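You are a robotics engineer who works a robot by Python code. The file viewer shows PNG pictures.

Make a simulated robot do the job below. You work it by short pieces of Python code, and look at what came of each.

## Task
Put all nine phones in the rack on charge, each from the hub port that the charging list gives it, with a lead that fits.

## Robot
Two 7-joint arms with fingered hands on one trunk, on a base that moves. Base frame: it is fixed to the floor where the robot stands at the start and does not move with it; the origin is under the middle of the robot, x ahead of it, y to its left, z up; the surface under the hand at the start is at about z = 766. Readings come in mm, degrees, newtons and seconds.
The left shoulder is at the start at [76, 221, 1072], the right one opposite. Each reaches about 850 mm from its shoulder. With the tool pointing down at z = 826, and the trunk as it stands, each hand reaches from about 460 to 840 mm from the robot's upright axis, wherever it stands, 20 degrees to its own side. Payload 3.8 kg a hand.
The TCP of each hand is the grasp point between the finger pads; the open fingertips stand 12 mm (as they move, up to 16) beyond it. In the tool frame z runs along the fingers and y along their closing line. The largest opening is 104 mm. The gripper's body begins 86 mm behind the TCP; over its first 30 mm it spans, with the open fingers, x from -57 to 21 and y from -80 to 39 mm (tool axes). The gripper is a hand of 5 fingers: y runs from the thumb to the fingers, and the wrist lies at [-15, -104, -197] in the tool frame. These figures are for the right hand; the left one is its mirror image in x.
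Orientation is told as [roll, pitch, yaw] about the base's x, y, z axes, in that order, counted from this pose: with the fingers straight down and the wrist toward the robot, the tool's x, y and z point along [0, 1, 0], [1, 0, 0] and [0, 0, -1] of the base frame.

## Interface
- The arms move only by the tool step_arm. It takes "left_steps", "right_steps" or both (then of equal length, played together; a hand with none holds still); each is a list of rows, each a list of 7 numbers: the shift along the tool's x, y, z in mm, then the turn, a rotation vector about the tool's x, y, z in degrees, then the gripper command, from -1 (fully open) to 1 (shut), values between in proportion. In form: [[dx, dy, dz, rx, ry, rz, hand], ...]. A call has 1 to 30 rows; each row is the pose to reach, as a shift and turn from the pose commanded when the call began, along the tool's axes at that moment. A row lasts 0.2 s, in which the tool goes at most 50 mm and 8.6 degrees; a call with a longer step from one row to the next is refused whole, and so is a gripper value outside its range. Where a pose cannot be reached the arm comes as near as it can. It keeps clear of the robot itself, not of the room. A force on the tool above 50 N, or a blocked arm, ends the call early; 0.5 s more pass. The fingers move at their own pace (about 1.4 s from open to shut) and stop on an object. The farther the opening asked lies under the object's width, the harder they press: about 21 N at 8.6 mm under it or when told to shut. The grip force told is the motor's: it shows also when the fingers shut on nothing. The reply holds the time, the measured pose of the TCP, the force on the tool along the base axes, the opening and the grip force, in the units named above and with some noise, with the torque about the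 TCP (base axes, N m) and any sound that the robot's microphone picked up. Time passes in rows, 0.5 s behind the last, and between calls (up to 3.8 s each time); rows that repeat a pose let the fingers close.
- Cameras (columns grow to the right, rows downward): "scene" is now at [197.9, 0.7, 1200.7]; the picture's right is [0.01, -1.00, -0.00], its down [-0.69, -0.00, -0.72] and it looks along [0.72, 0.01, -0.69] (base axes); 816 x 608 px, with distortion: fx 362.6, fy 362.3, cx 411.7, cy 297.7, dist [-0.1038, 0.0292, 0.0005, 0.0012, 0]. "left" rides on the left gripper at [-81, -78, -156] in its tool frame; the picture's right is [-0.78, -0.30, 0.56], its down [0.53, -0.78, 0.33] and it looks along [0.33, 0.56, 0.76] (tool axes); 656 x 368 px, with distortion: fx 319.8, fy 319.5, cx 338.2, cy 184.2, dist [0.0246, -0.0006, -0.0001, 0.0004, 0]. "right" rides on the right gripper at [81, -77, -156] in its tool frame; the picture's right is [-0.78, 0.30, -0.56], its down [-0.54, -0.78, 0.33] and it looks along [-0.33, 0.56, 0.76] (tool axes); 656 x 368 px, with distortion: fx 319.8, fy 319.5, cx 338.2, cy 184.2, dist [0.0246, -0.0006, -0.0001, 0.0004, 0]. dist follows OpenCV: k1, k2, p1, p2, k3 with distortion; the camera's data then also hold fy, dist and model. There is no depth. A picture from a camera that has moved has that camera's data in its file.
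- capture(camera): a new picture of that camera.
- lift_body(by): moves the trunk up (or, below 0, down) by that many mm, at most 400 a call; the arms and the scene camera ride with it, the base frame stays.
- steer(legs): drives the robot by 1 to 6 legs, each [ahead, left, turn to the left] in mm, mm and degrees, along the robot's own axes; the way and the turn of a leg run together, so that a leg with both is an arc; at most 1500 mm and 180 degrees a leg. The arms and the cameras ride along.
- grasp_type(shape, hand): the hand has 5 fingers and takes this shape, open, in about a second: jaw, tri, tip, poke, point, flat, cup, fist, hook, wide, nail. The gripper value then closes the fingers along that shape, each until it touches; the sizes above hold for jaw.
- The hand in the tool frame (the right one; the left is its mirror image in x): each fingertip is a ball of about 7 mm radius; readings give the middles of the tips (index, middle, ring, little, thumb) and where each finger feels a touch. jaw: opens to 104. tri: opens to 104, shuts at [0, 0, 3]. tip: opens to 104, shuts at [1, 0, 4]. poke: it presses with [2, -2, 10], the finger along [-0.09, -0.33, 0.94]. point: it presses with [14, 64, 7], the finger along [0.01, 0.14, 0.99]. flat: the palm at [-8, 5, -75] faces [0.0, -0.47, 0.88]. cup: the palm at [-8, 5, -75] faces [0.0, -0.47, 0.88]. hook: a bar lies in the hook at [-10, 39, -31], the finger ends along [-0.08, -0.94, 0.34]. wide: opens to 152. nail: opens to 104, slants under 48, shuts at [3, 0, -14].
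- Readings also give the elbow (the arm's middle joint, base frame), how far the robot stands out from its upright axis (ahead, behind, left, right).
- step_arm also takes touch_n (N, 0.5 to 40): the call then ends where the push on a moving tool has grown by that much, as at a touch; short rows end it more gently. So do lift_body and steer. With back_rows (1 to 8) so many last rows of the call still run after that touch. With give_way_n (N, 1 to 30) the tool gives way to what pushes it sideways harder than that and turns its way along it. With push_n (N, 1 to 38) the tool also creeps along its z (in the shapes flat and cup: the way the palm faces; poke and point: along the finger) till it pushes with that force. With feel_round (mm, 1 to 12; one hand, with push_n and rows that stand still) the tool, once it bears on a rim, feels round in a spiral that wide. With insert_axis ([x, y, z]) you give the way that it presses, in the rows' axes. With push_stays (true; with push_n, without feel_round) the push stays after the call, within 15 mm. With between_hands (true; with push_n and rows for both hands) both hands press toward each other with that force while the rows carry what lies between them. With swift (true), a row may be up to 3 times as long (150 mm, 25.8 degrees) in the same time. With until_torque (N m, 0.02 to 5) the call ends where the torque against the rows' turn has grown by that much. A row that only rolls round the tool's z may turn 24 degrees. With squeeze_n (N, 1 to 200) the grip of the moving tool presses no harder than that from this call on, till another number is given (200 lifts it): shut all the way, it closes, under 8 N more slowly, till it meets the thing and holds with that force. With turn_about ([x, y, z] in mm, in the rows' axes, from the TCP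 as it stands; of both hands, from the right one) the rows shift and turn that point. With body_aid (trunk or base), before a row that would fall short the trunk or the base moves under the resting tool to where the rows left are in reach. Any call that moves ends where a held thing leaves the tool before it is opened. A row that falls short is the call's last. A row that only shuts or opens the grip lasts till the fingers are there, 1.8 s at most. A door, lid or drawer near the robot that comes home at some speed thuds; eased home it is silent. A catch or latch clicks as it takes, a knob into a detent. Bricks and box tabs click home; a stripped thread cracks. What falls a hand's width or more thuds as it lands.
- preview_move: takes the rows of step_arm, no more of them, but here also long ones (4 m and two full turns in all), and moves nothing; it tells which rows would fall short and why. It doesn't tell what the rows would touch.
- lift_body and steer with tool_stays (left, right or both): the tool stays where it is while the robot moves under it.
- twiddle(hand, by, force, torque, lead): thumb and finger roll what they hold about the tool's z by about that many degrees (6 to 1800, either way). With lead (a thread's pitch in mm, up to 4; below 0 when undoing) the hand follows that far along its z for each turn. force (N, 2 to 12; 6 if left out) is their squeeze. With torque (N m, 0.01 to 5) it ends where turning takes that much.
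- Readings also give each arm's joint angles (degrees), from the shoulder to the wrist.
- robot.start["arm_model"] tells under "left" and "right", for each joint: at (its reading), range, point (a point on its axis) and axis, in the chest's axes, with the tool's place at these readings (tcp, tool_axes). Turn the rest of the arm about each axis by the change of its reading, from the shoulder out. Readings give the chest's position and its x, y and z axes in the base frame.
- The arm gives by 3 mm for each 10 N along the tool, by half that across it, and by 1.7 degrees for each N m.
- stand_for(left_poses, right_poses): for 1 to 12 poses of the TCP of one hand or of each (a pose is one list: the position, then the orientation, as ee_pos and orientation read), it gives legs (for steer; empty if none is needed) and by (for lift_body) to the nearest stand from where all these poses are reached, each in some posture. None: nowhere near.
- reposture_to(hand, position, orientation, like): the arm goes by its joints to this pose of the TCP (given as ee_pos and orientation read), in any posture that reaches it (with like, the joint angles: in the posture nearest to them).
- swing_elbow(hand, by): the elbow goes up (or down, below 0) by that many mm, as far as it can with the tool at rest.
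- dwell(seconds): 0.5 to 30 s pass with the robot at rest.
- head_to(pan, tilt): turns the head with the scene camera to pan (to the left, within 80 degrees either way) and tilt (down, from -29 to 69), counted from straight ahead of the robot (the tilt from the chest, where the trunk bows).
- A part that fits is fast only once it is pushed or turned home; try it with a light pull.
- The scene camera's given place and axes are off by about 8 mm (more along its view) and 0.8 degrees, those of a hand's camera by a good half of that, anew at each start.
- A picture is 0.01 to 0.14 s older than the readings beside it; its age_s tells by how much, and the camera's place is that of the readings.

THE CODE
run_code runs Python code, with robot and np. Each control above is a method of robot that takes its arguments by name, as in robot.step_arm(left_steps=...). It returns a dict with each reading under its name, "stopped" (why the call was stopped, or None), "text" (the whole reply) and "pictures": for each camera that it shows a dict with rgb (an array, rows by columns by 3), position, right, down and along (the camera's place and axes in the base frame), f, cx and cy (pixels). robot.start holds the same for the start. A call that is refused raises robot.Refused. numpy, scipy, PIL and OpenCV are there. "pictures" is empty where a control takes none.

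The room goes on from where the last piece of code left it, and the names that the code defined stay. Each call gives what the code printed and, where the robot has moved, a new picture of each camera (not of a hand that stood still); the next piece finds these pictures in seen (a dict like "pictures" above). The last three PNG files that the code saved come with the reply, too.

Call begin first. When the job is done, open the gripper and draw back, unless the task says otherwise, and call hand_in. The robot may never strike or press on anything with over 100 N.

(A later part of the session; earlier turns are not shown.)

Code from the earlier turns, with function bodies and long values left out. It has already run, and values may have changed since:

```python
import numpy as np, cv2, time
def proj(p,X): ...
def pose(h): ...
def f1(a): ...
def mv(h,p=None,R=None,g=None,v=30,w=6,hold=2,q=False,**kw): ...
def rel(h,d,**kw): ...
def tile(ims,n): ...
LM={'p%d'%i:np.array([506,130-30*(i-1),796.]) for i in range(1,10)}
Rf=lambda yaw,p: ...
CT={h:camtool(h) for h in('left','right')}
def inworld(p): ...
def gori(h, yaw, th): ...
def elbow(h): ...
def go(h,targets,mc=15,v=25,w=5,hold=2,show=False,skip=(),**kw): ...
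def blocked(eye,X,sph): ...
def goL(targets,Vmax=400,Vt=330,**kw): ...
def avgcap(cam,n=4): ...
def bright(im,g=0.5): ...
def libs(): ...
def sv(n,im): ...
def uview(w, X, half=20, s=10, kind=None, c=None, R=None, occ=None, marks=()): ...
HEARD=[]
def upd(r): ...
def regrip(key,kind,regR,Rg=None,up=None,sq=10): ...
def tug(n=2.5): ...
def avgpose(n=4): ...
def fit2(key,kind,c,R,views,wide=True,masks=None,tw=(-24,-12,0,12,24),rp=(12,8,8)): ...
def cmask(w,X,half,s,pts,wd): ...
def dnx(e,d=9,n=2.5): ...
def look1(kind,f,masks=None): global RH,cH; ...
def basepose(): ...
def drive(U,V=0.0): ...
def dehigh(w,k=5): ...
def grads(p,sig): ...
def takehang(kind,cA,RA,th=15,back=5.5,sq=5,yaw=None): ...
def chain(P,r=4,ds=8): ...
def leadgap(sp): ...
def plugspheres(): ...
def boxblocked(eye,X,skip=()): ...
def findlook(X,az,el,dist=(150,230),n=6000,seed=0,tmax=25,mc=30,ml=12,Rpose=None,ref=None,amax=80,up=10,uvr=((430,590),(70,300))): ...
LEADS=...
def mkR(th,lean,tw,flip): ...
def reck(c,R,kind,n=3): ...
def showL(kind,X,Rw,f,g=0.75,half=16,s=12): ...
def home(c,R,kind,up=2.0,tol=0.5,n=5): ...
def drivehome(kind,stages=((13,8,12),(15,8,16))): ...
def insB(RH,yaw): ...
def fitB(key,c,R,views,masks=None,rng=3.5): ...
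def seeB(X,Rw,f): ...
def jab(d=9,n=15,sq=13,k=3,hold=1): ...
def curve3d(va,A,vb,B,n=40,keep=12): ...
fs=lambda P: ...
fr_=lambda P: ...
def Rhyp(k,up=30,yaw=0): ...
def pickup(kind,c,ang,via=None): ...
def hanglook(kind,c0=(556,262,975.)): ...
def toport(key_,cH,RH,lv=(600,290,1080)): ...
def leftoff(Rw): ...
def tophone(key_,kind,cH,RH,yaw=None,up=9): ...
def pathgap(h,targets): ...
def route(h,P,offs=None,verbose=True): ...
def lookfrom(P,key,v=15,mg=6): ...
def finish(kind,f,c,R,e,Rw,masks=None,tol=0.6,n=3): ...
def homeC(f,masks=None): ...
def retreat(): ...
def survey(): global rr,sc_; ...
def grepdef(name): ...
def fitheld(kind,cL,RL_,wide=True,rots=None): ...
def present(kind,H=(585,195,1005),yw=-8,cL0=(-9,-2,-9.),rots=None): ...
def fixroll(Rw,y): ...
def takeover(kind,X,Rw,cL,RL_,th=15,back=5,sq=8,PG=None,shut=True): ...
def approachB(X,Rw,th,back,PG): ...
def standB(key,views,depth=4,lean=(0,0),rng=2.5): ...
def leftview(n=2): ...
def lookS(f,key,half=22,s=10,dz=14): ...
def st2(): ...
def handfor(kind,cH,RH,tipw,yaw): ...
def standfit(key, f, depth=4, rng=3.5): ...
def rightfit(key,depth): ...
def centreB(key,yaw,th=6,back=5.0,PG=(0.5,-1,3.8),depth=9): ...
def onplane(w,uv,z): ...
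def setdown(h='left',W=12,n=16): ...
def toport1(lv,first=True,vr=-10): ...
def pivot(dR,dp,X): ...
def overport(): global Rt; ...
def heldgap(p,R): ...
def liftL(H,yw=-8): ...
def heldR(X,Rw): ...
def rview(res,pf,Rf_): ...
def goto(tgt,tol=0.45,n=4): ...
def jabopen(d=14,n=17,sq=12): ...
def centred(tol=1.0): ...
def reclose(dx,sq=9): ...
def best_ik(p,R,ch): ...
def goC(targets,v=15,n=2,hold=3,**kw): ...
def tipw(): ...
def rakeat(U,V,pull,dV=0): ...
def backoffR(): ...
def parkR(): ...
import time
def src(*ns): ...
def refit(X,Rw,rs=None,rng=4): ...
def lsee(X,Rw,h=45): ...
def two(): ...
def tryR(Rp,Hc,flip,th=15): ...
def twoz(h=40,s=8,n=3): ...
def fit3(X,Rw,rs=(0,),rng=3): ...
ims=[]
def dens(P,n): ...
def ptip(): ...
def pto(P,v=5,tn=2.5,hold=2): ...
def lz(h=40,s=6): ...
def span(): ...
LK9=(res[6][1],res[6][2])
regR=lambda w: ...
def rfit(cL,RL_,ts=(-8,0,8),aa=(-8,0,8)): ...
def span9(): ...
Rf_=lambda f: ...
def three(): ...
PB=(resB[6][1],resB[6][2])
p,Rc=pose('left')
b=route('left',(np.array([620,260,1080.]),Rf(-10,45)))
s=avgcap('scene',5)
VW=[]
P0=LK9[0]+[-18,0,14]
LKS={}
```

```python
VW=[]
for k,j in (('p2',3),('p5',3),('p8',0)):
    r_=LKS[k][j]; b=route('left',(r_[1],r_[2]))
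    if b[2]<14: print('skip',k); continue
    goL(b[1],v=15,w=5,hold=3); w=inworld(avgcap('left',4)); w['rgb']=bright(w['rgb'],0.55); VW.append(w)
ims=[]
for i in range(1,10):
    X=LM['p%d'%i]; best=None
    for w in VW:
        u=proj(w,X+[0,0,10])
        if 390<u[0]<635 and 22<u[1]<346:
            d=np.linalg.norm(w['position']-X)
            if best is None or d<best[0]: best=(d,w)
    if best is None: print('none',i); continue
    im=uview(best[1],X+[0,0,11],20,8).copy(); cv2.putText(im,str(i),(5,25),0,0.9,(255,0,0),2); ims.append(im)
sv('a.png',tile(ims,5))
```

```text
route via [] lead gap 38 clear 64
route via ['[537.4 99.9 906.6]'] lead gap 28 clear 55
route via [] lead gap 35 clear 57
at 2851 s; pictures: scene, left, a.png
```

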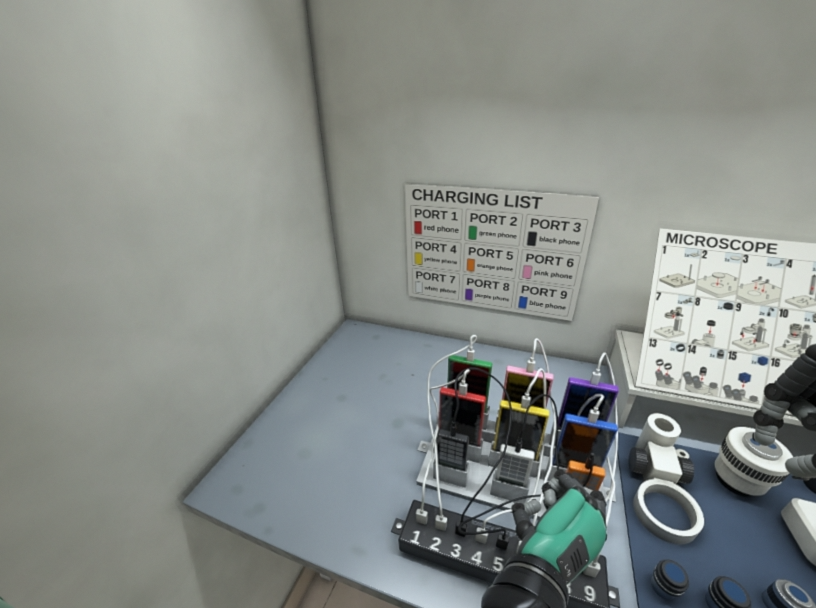

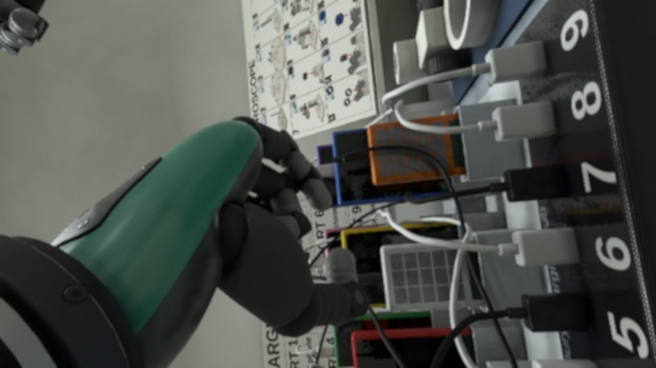

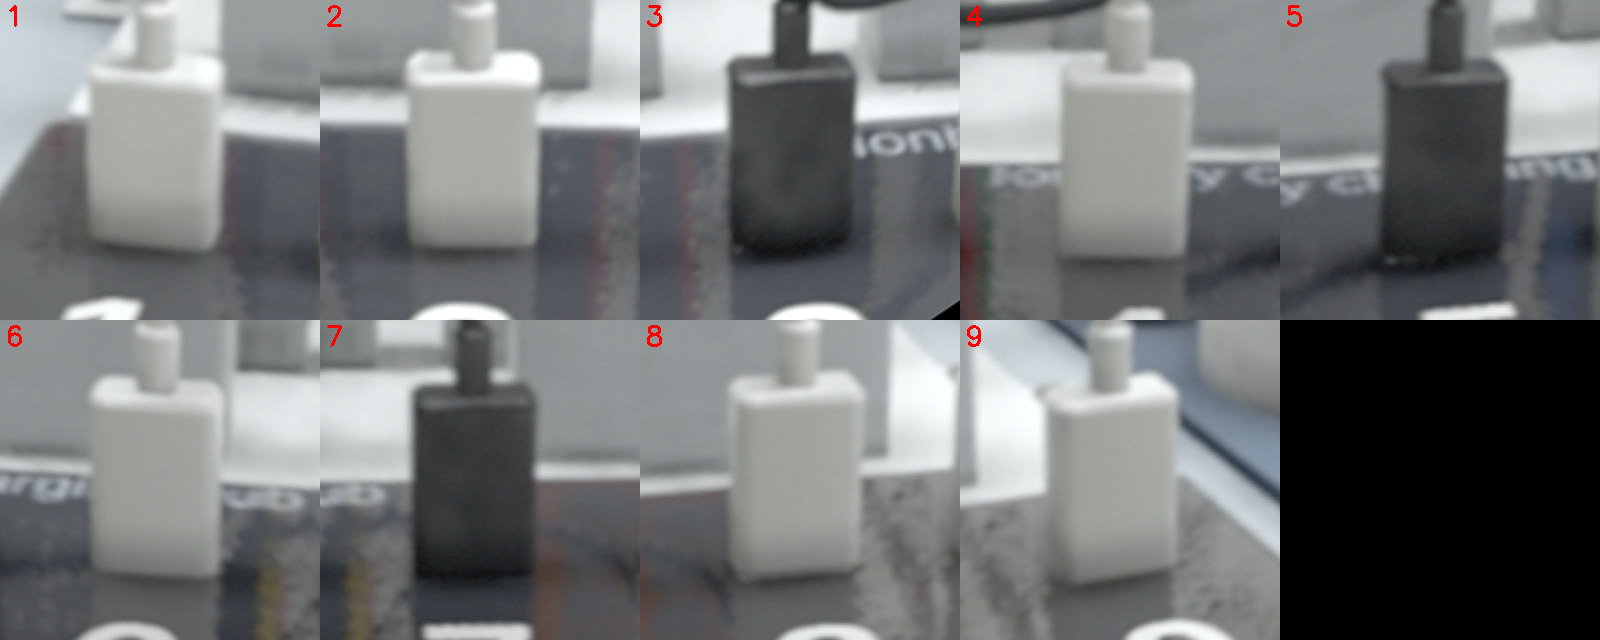

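```python
p,Rc=pose('left'); goL((p+[-15,20,70],Rc),v=15,hold=0)
VP=[]
for k in ('blue','yellow','red'):
    res=findlook(LM[k]+[0,0,10],(150,195),(8,22),dist=(170,260),ref=(PB[0]+[-25,LM[k][1]+95,0],PB[1]),amax=70,ml=24,tmax=15,uvr=((450,540),(150,250)))
    if not res: print('none',k); continue
    r_=res[0]; b=route('left',(r_[1],r_[2]))
    if b[2]<14: print('skip',k); continue
    goL(b[1],v=15,w=5,hold=3); w=inworld(avgcap('left',4)); w['rgb']=bright(w['rgb'],0.6); VP.append(w)
ims=[]
for k in ('red','green','black','yellow','orange','pink','white','purple','blue'):
    X=LM[k]; best=None
    for w in VP:
        u=proj(w,X+[0,0,10])
        if 370<u[0]<645 and 18<u[1]<350:
            d=np.linalg.norm(w['position']-X)
            if best is None or d<best[0]: best=(d,w)
    if best is None: print('none',k); continue
    im=uview(best[1],X+[0,0,11],20,8).copy(); cv2.putText(im,k,(5,25),0,0.8,(255,0,0),2); ims.append(im)
sv('a.png',tile(ims,5))
```

```text
80 [680.3 -46.8 1001.2] [46.4 -51.7 -55.2] [ 14  -2 -32 102 -42 -19  15] uv [497. 230.] d 176 az 172 el 11 arm 143 lead 28
85 [675.2 -60.8 1018.1] [65.1 -40.8 -70.8] [ 20   4 -40 103 -42 -23   7] uv [511. 219.] d 175 az 170 el 8 arm 115 lead 45
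85 [670.5 -39.0 1016.8] [61.3 -42.7 -55.7] [ 10 -11 -32 104 -59 -25   6] uv [525. 190.] d 175 az 177 el 10 arm 125 lead 44
85 [676.7 -46.8 1018.5] [53.4 -44.3 -55.3] [ 17  -3 -36 105 -44 -30   8] uv [527. 221.] d 179 az 176 el 15 arm 126 lead 45
89 [694.2 -58.6 984.4] [35.6 -41.2 -49.2] [ 28   6 -41 100 -22 -37  13] uv [463. 228.] d 172 az 173 el 19 arm 135 lead 24
route via [] lead gap 28 clear 35
86 [677.9 53.0 1018.5] [53.4 -44.3 -55.3] [ 29  31 -47 114 -38 -40  36] uv [527. 221.] d 179 az 176 el 15 arm 212 lead 41
87 [671.7 60.8 1016.8] [61.3 -42.7 -55.7] [ 25  28 -46 114 -48 -42  34] uv [525. 190.] d 175 az 177 el 10 arm 211 lead 37
87 [676.4 39.0 1018.1] [65.1 -40.8 -70.8] [ 29  33 -47 112 -44 -29  35] uv [511. 219.] d 175 az 170 el 8 arm 200 lead 46
89 [653.5 51.9 1011.1] [54.8 -52.2 -52.3] [ 15  21 -39 115 -60 -35  44] uv [506. 234.] d 191 az 182 el 8 arm 207 lead 46
91 [685.3 21.9 1007.1] [60.9 -32.9 -71.3] [ 41  36 -57 111 -26 -33  26] uv [481. 228.] d 173 az 170 el 11 arm 190 lead 44
route via ['[680.3 -1.9 1018.5]', '[677.9 98.0 1018.5]'] lead gap 27 clear 33
75 [688.9 148.7 984.4] [27.6 -54.9 -40.8] [ 16  40 -29 111 -38 -16  61] uv [467. 245.] d 174 az 173 el 14 arm 311 lead 39
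75 [685.8 175.2 1000.2] [34.7 -55.2 -43.0] [ 13  40 -24 114 -41 -18  60] uv [529. 217.] d 177 az 168 el 15 arm 323 lead 68
75 [685.9 174.0 1001.3] [36.1 -54.7 -44.4] [ 13  41 -25 114 -41 -18  60] uv [529. 217.] d 177 az 168 el 15 arm 323 lead 69
76 [682.3 174.4 999.4] [39.3 -54.0 -45.6] [ 12  40 -25 114 -43 -19  58] uv [522. 208.] d 178 az 170 el 13 arm 322 lead 69
80 [674.4 182.2 993.8] [25.3 -57.8 -27.0] [  7  33 -21 116 -46 -25  60] uv [527. 221.] d 179 az 176 el 15 arm 302 lead 70
route via ['[678.8 98.2 1018.1]', '[688.9 193.7 984.4]'] lead gap 28 clear 40
none black
none orange
none white
at 2866 s; pictures: scene, left, a.png
```

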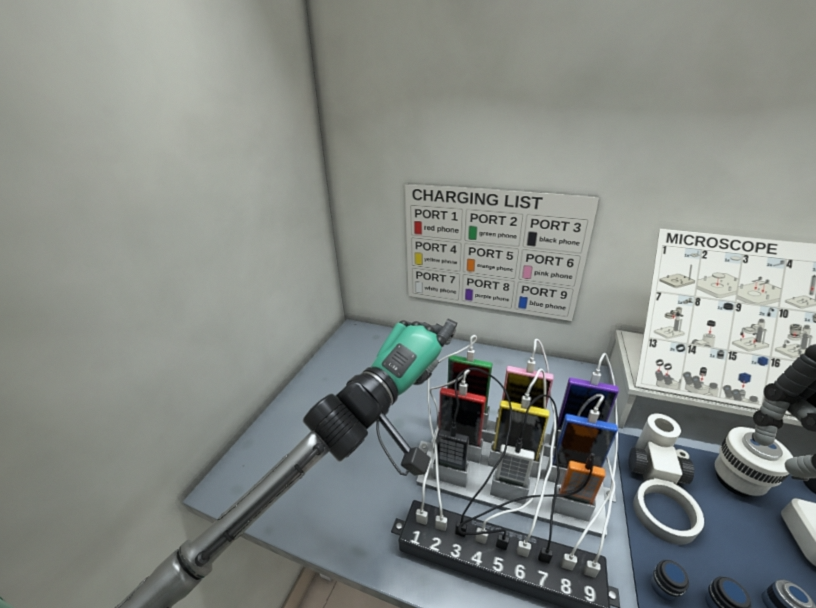

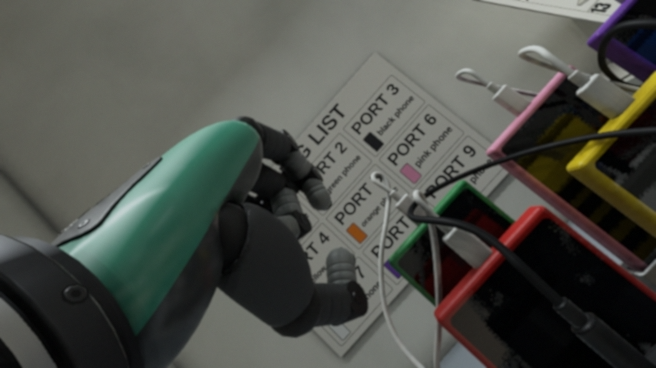

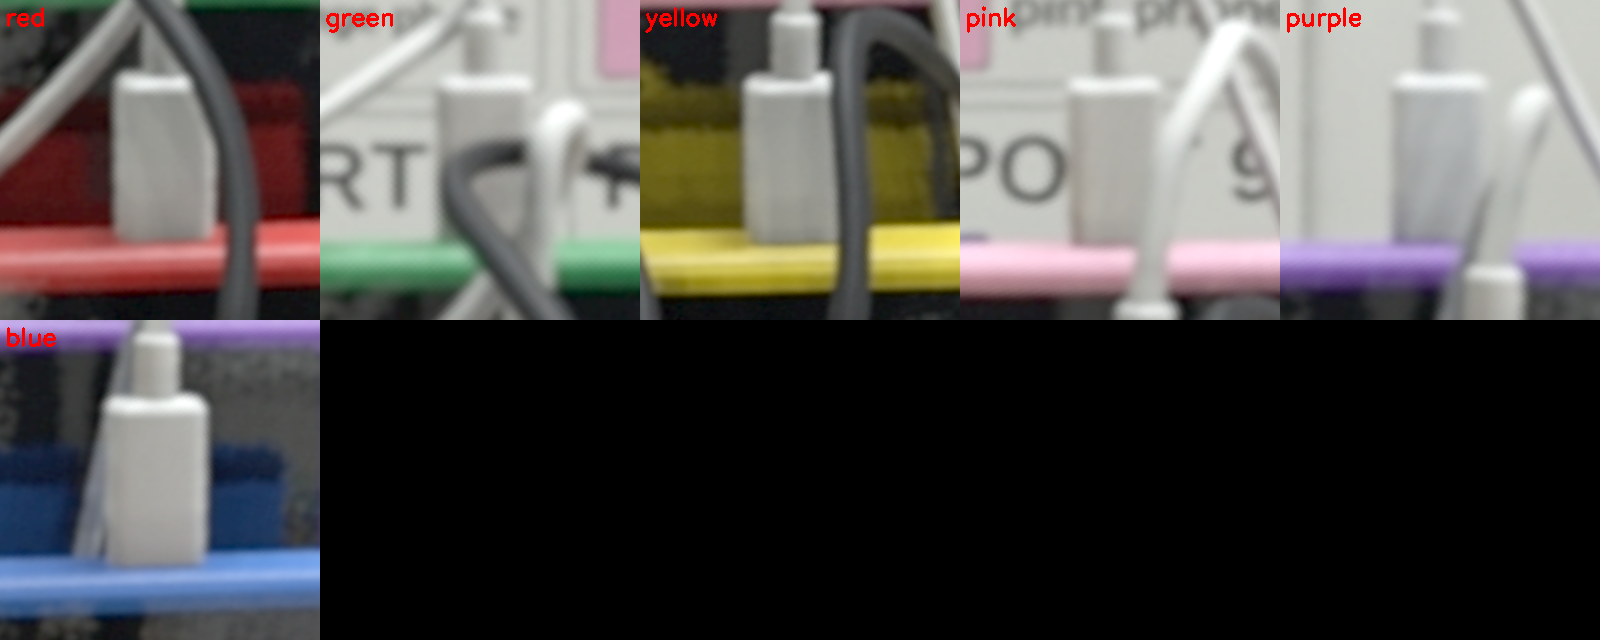

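```python
p,Rc=pose('left'); goL((p+[-30,30,40],Rc),v=15,hold=0)
ims=[]
for k in ('black','white','orange'):
    res=findlook(LM[k]+[0,0,8],(150,200),(8,24),dist=(160,250),ref=(PB[0]+[-75,LM[k][1]+95,-40],PB[1]),amax=70,ml=24,tmax=15,uvr=((450,570),(120,270)))
    if not res: print('none',k); continue
    Lc=np.vstack([chain(v) for v in LEADS.values()])
    res.sort(key=lambda r_:r_[0]-2*min(6,blocked(r_[1]+r_[2]@CT['left'][0],LM[k]+[-8,0,3],Lc)))
    r_=res[0]; b=route('left',(r_[1],r_[2]))
    if b[2]<14: print('skip',k); continue
    goL(b[1],v=15,w=5,hold=3); w=inworld(avgcap('left',5)); w['rgb']=bright(w['rgb'],0.5)
    im=uview(w,LM[k]+[0,0,12],22,10).copy(); cv2.putText(im,k,(5,25),0,0.8,(255,0,0),2); ims.append(im)
sv('a.png',tile(ims,3))
```

```text
75 [634.6 163.1 958.6] [35.6 -51.5 -39.0] [ -6  18 -11 120 -18 -14  11] uv [510. 232.] d 169 az 177 el 17 arm 322 lead 40
76 [647.1 216.6 932.4] [24.3 -48.3 -29.5] [ -4  28  -9 117  -9 -16  19] uv [563. 122.] d 167 az 159 el 17 arm 342 lead 64
77 [648.2 203.9 935.7] [24.1 -48.4 -33.1] [ -2  32 -11 116  -7 -15  21] uv [545. 147.] d 170 az 159 el 18 arm 342 lead 61
79 [635.7 202.9 931.5] [29.2 -46.1 -31.8] [ -6  25 -10 120 -13 -19  15] uv [518. 134.] d 170 az 166 el 16 arm 342 lead 65
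80 [630.4 155.8 985.8] [55.7 -45.7 -53.5] [ -5  18 -14 123 -26 -15   4] uv [553. 227.] d 169 az 178 el 16 arm 302 lead 50
route via [] lead gap 40 clear 51
79 [633.5 63.3 958.5] [35.6 -51.5 -39.0] [ -4   0 -20 117 -31 -16   5] uv [510. 232.] d 169 az 177 el 17 arm 235 lead 26
80 [629.3 56.0 985.8] [55.7 -45.7 -53.5] [ -4   0 -23 119 -39 -17  -3] uv [553. 227.] d 169 az 178 el 16 arm 207 lead 41
84 [643.6 38.7 970.5] [50.1 -38.9 -64.5] [ 15  28 -36 117 -16 -25   7] uv [510. 224.] d 171 az 166 el 19 arm 208 lead 35
86 [632.8 49.1 955.9] [38.9 -40.6 -33.6] [ -3 -10 -24 116 -43 -30  -1] uv [485. 239.] d 170 az 191 el 22 arm 203 lead 32
86 [638.9 18.8 970.4] [62.1 -33.6 -70.8] [ 13  22 -37 115 -26 -24  -1] uv [492. 237.] d 163 az 173 el 12 arm 184 lead 27
route via ['[593.5 93.3 978.5]'] lead gap 26 clear 30
87 [641.5 -40.5 995.9] [72.7 -31.4 -74.6] [ 12   7 -38 110 -41 -22  -8] uv [556. 127.] d 161 az 158 el 12 arm 123 lead 29
91 [615.0 -24.3 981.5] [46.0 -49.8 -49.7] [ -6 -11 -28 114 -44 -15  -1] uv [554. 212.] d 191 az 170 el 18 arm 140 lead 27
91 [648.6 -46.0 983.0] [55.6 -32.6 -58.5] [ 13  -1 -38 108 -36 -36  -8] uv [549. 182.] d 164 az 170 el 23 arm 123 lead 26
94 [606.4 -41.6 972.2] [42.1 -53.3 -58.0] [  0   4 -32 114 -33 -13   9] uv [507. 243.] d 204 az 166 el 14 arm 141 lead 35
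94 [629.1 -105.3 981.8] [72.0 -19.7 -77.3] [ 20   4 -49 105 -35 -34 -18] uv [512. 240.] d 166 az 174 el 11 arm 74 lead 46
route via ['[641.5 4.5 995.9]'] lead gap 25 clear 37
at 2877 s; pictures: scene, left, a.png
```

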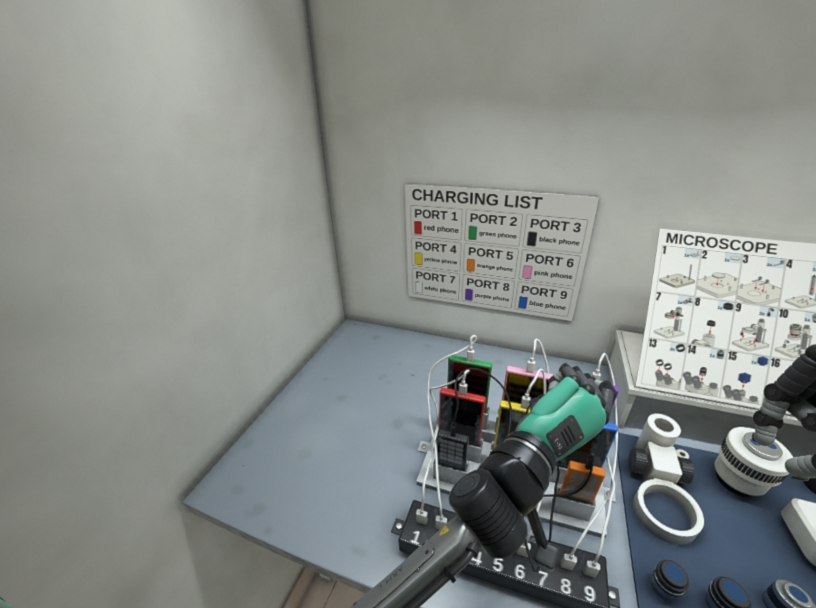

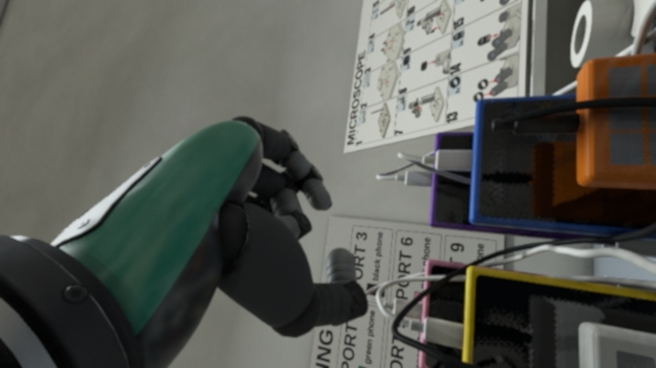

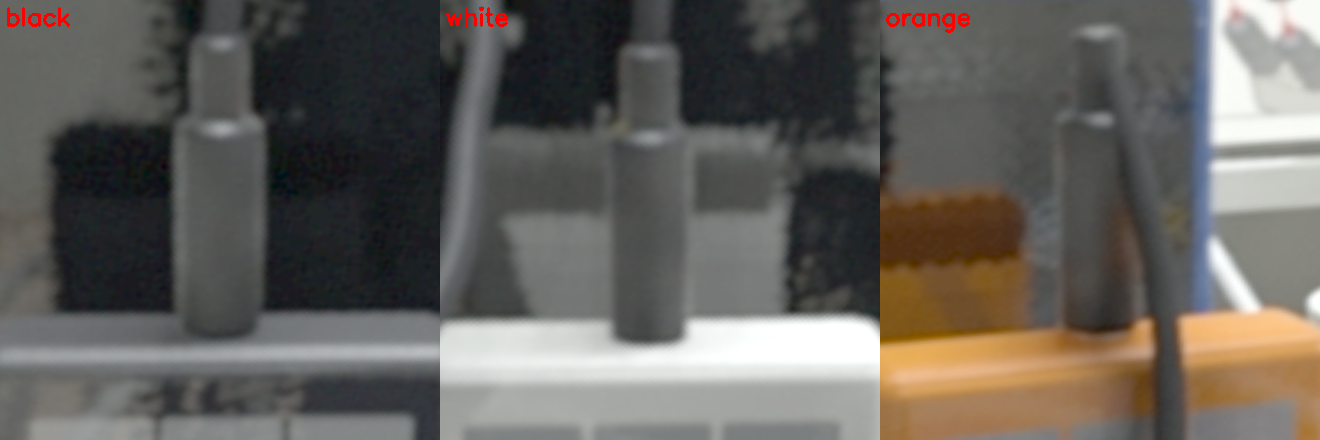

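```python
p,Rc=pose('left'); goL((p+[-30,50,60],Rc),v=15,hold=0)
b=route('left',(np.array([560,270,1090.]),Rf(-10,45))); goL(b[1],v=20,w=5)
mv('left',g=-1,hold=7,q=True,squeeze_n=200)
go('right',([470,-230,1110],gori('right',20,-20)),v=20); mv('right',g=-1,hold=7,q=True,squeeze_n=200)
drive(-20)
upd(robot.dwell(seconds=3)); st2(); print(f1(pose('left')[0]),f1(pose('right')[0]),f1(elbow('left')),HEARD[-4:],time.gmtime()[3:5])
s=avgcap('scene',5); u=proj(s,np.array([620,0,860.])).astype(int)
sv('a.png',cv2.resize(s['rgb'][max(0,u[1]-130):u[1]+130,u[0]-140:u[0]+200],None,fx=3.6,fy=3.6,interpolation=cv2.INTER_CUBIC))
```

```text
Traceback (most recent call last):
  File "code505", line 2, in <module>
    b=route('left',(np.array([560,270,1090.]),Rf(-10,45))); goL(b[1],v=20,w=5)
TypeError: 'NoneType' object is not subscriptable
at 2878 s; pictures: scene, left
```

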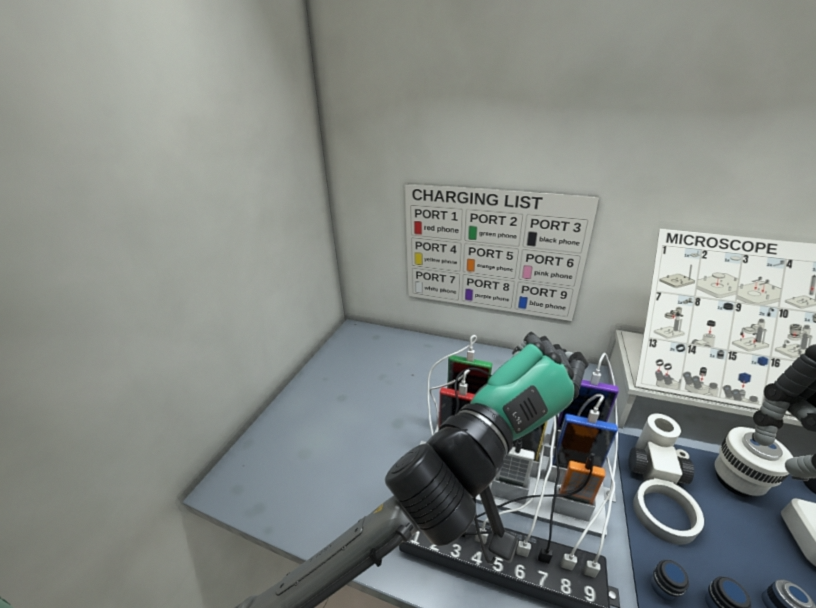

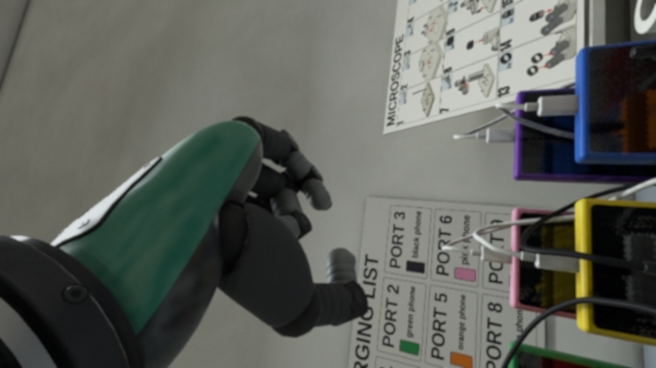

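```python
b=route('left',(np.array([620,260,1080.]),Rf(-10,45))); goL(b[1],v=20,w=5)
mv('left',g=-1,hold=7,q=True,squeeze_n=200)
mv('right',g=-1,hold=7,q=True,squeeze_n=200)
drive(-30)
upd(robot.dwell(seconds=3)); st2(); print(f1(pose('left')[0]),f1(pose('right')[0]),f1(elbow('left')),HEARD[-4:],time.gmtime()[3:5])
s=avgcap('scene',5); u=proj(s,np.array([620,0,860.])).astype(int)
sv('a.png',cv2.resize(s['rgb'][max(0,u[1]-120):u[1]+130,u[0]-130:u[0]+200],None,fx=3.6,fy=3.6,interpolation=cv2.INTER_CUBIC))
```

```text
route via [] lead gap 94 clear 55
base [-29.6 -2.8] 0.0 
R tips [0.4 58.3 2.5] [-0.1 -59.3 2.0] None gf 0.0 F [-0.1 0.1 0.0] L None [-0.1 0.1 0.0]
[495.8 255.2 1079.3] [372.1 -204.2 1099.5] [23.5 390.8 962.5] [(2271.6, 'snap'), (2496.0, 'snap'), (2723.3, 'snap'), (2820.2, 'snap')] (8, 58)
at 2896 s; pictures: scene, right, left, a.png
```

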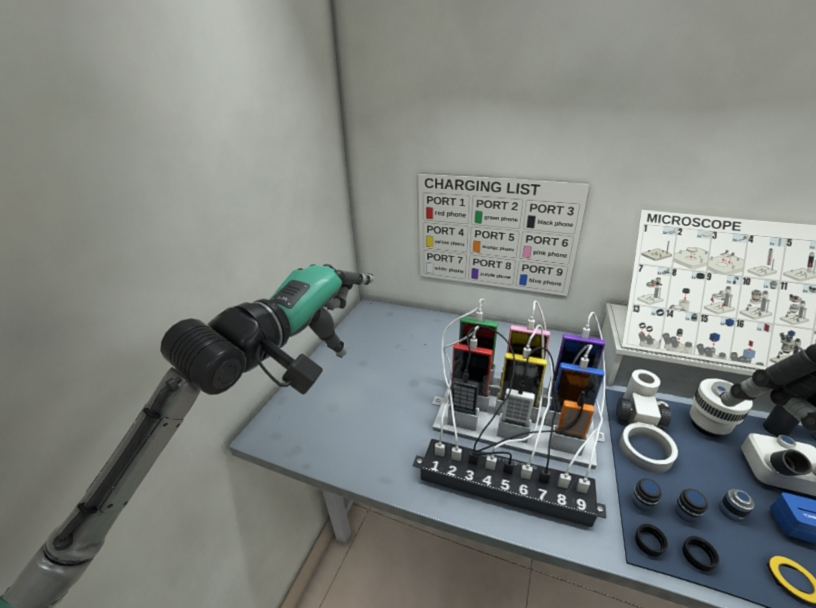

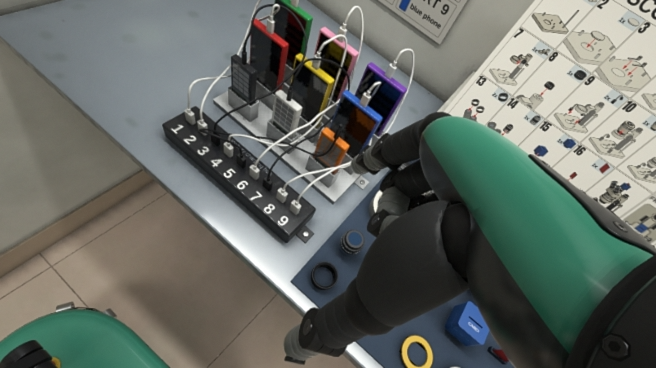

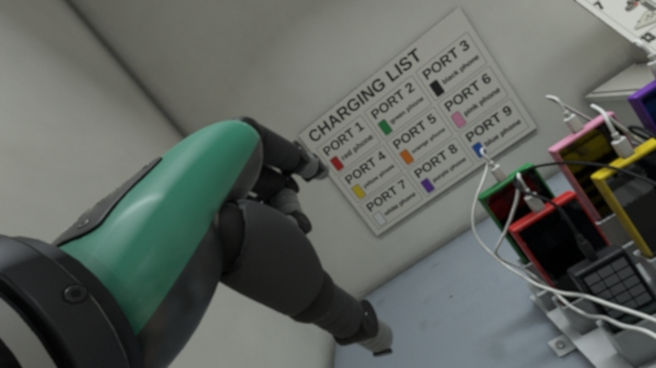

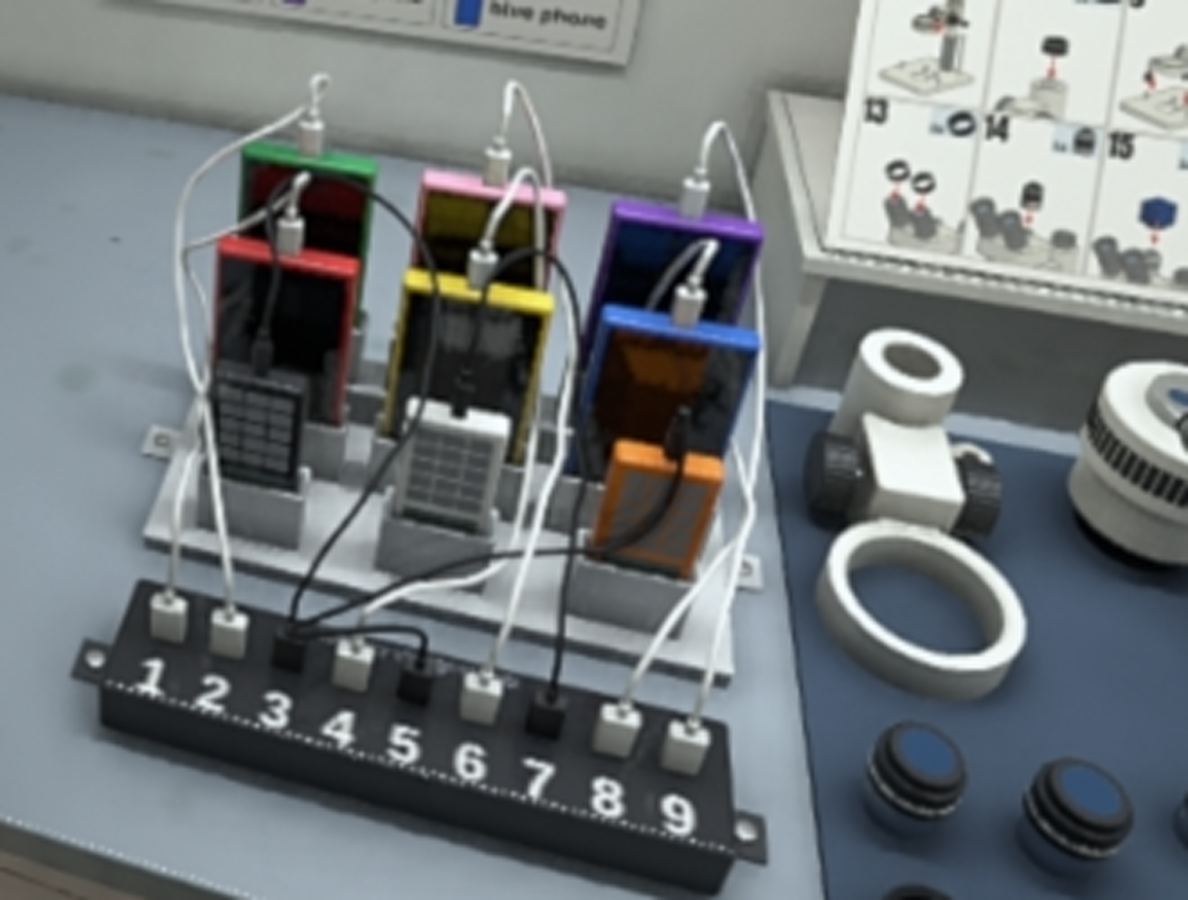

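Request:
hand_in()

```text
Handed in.
```

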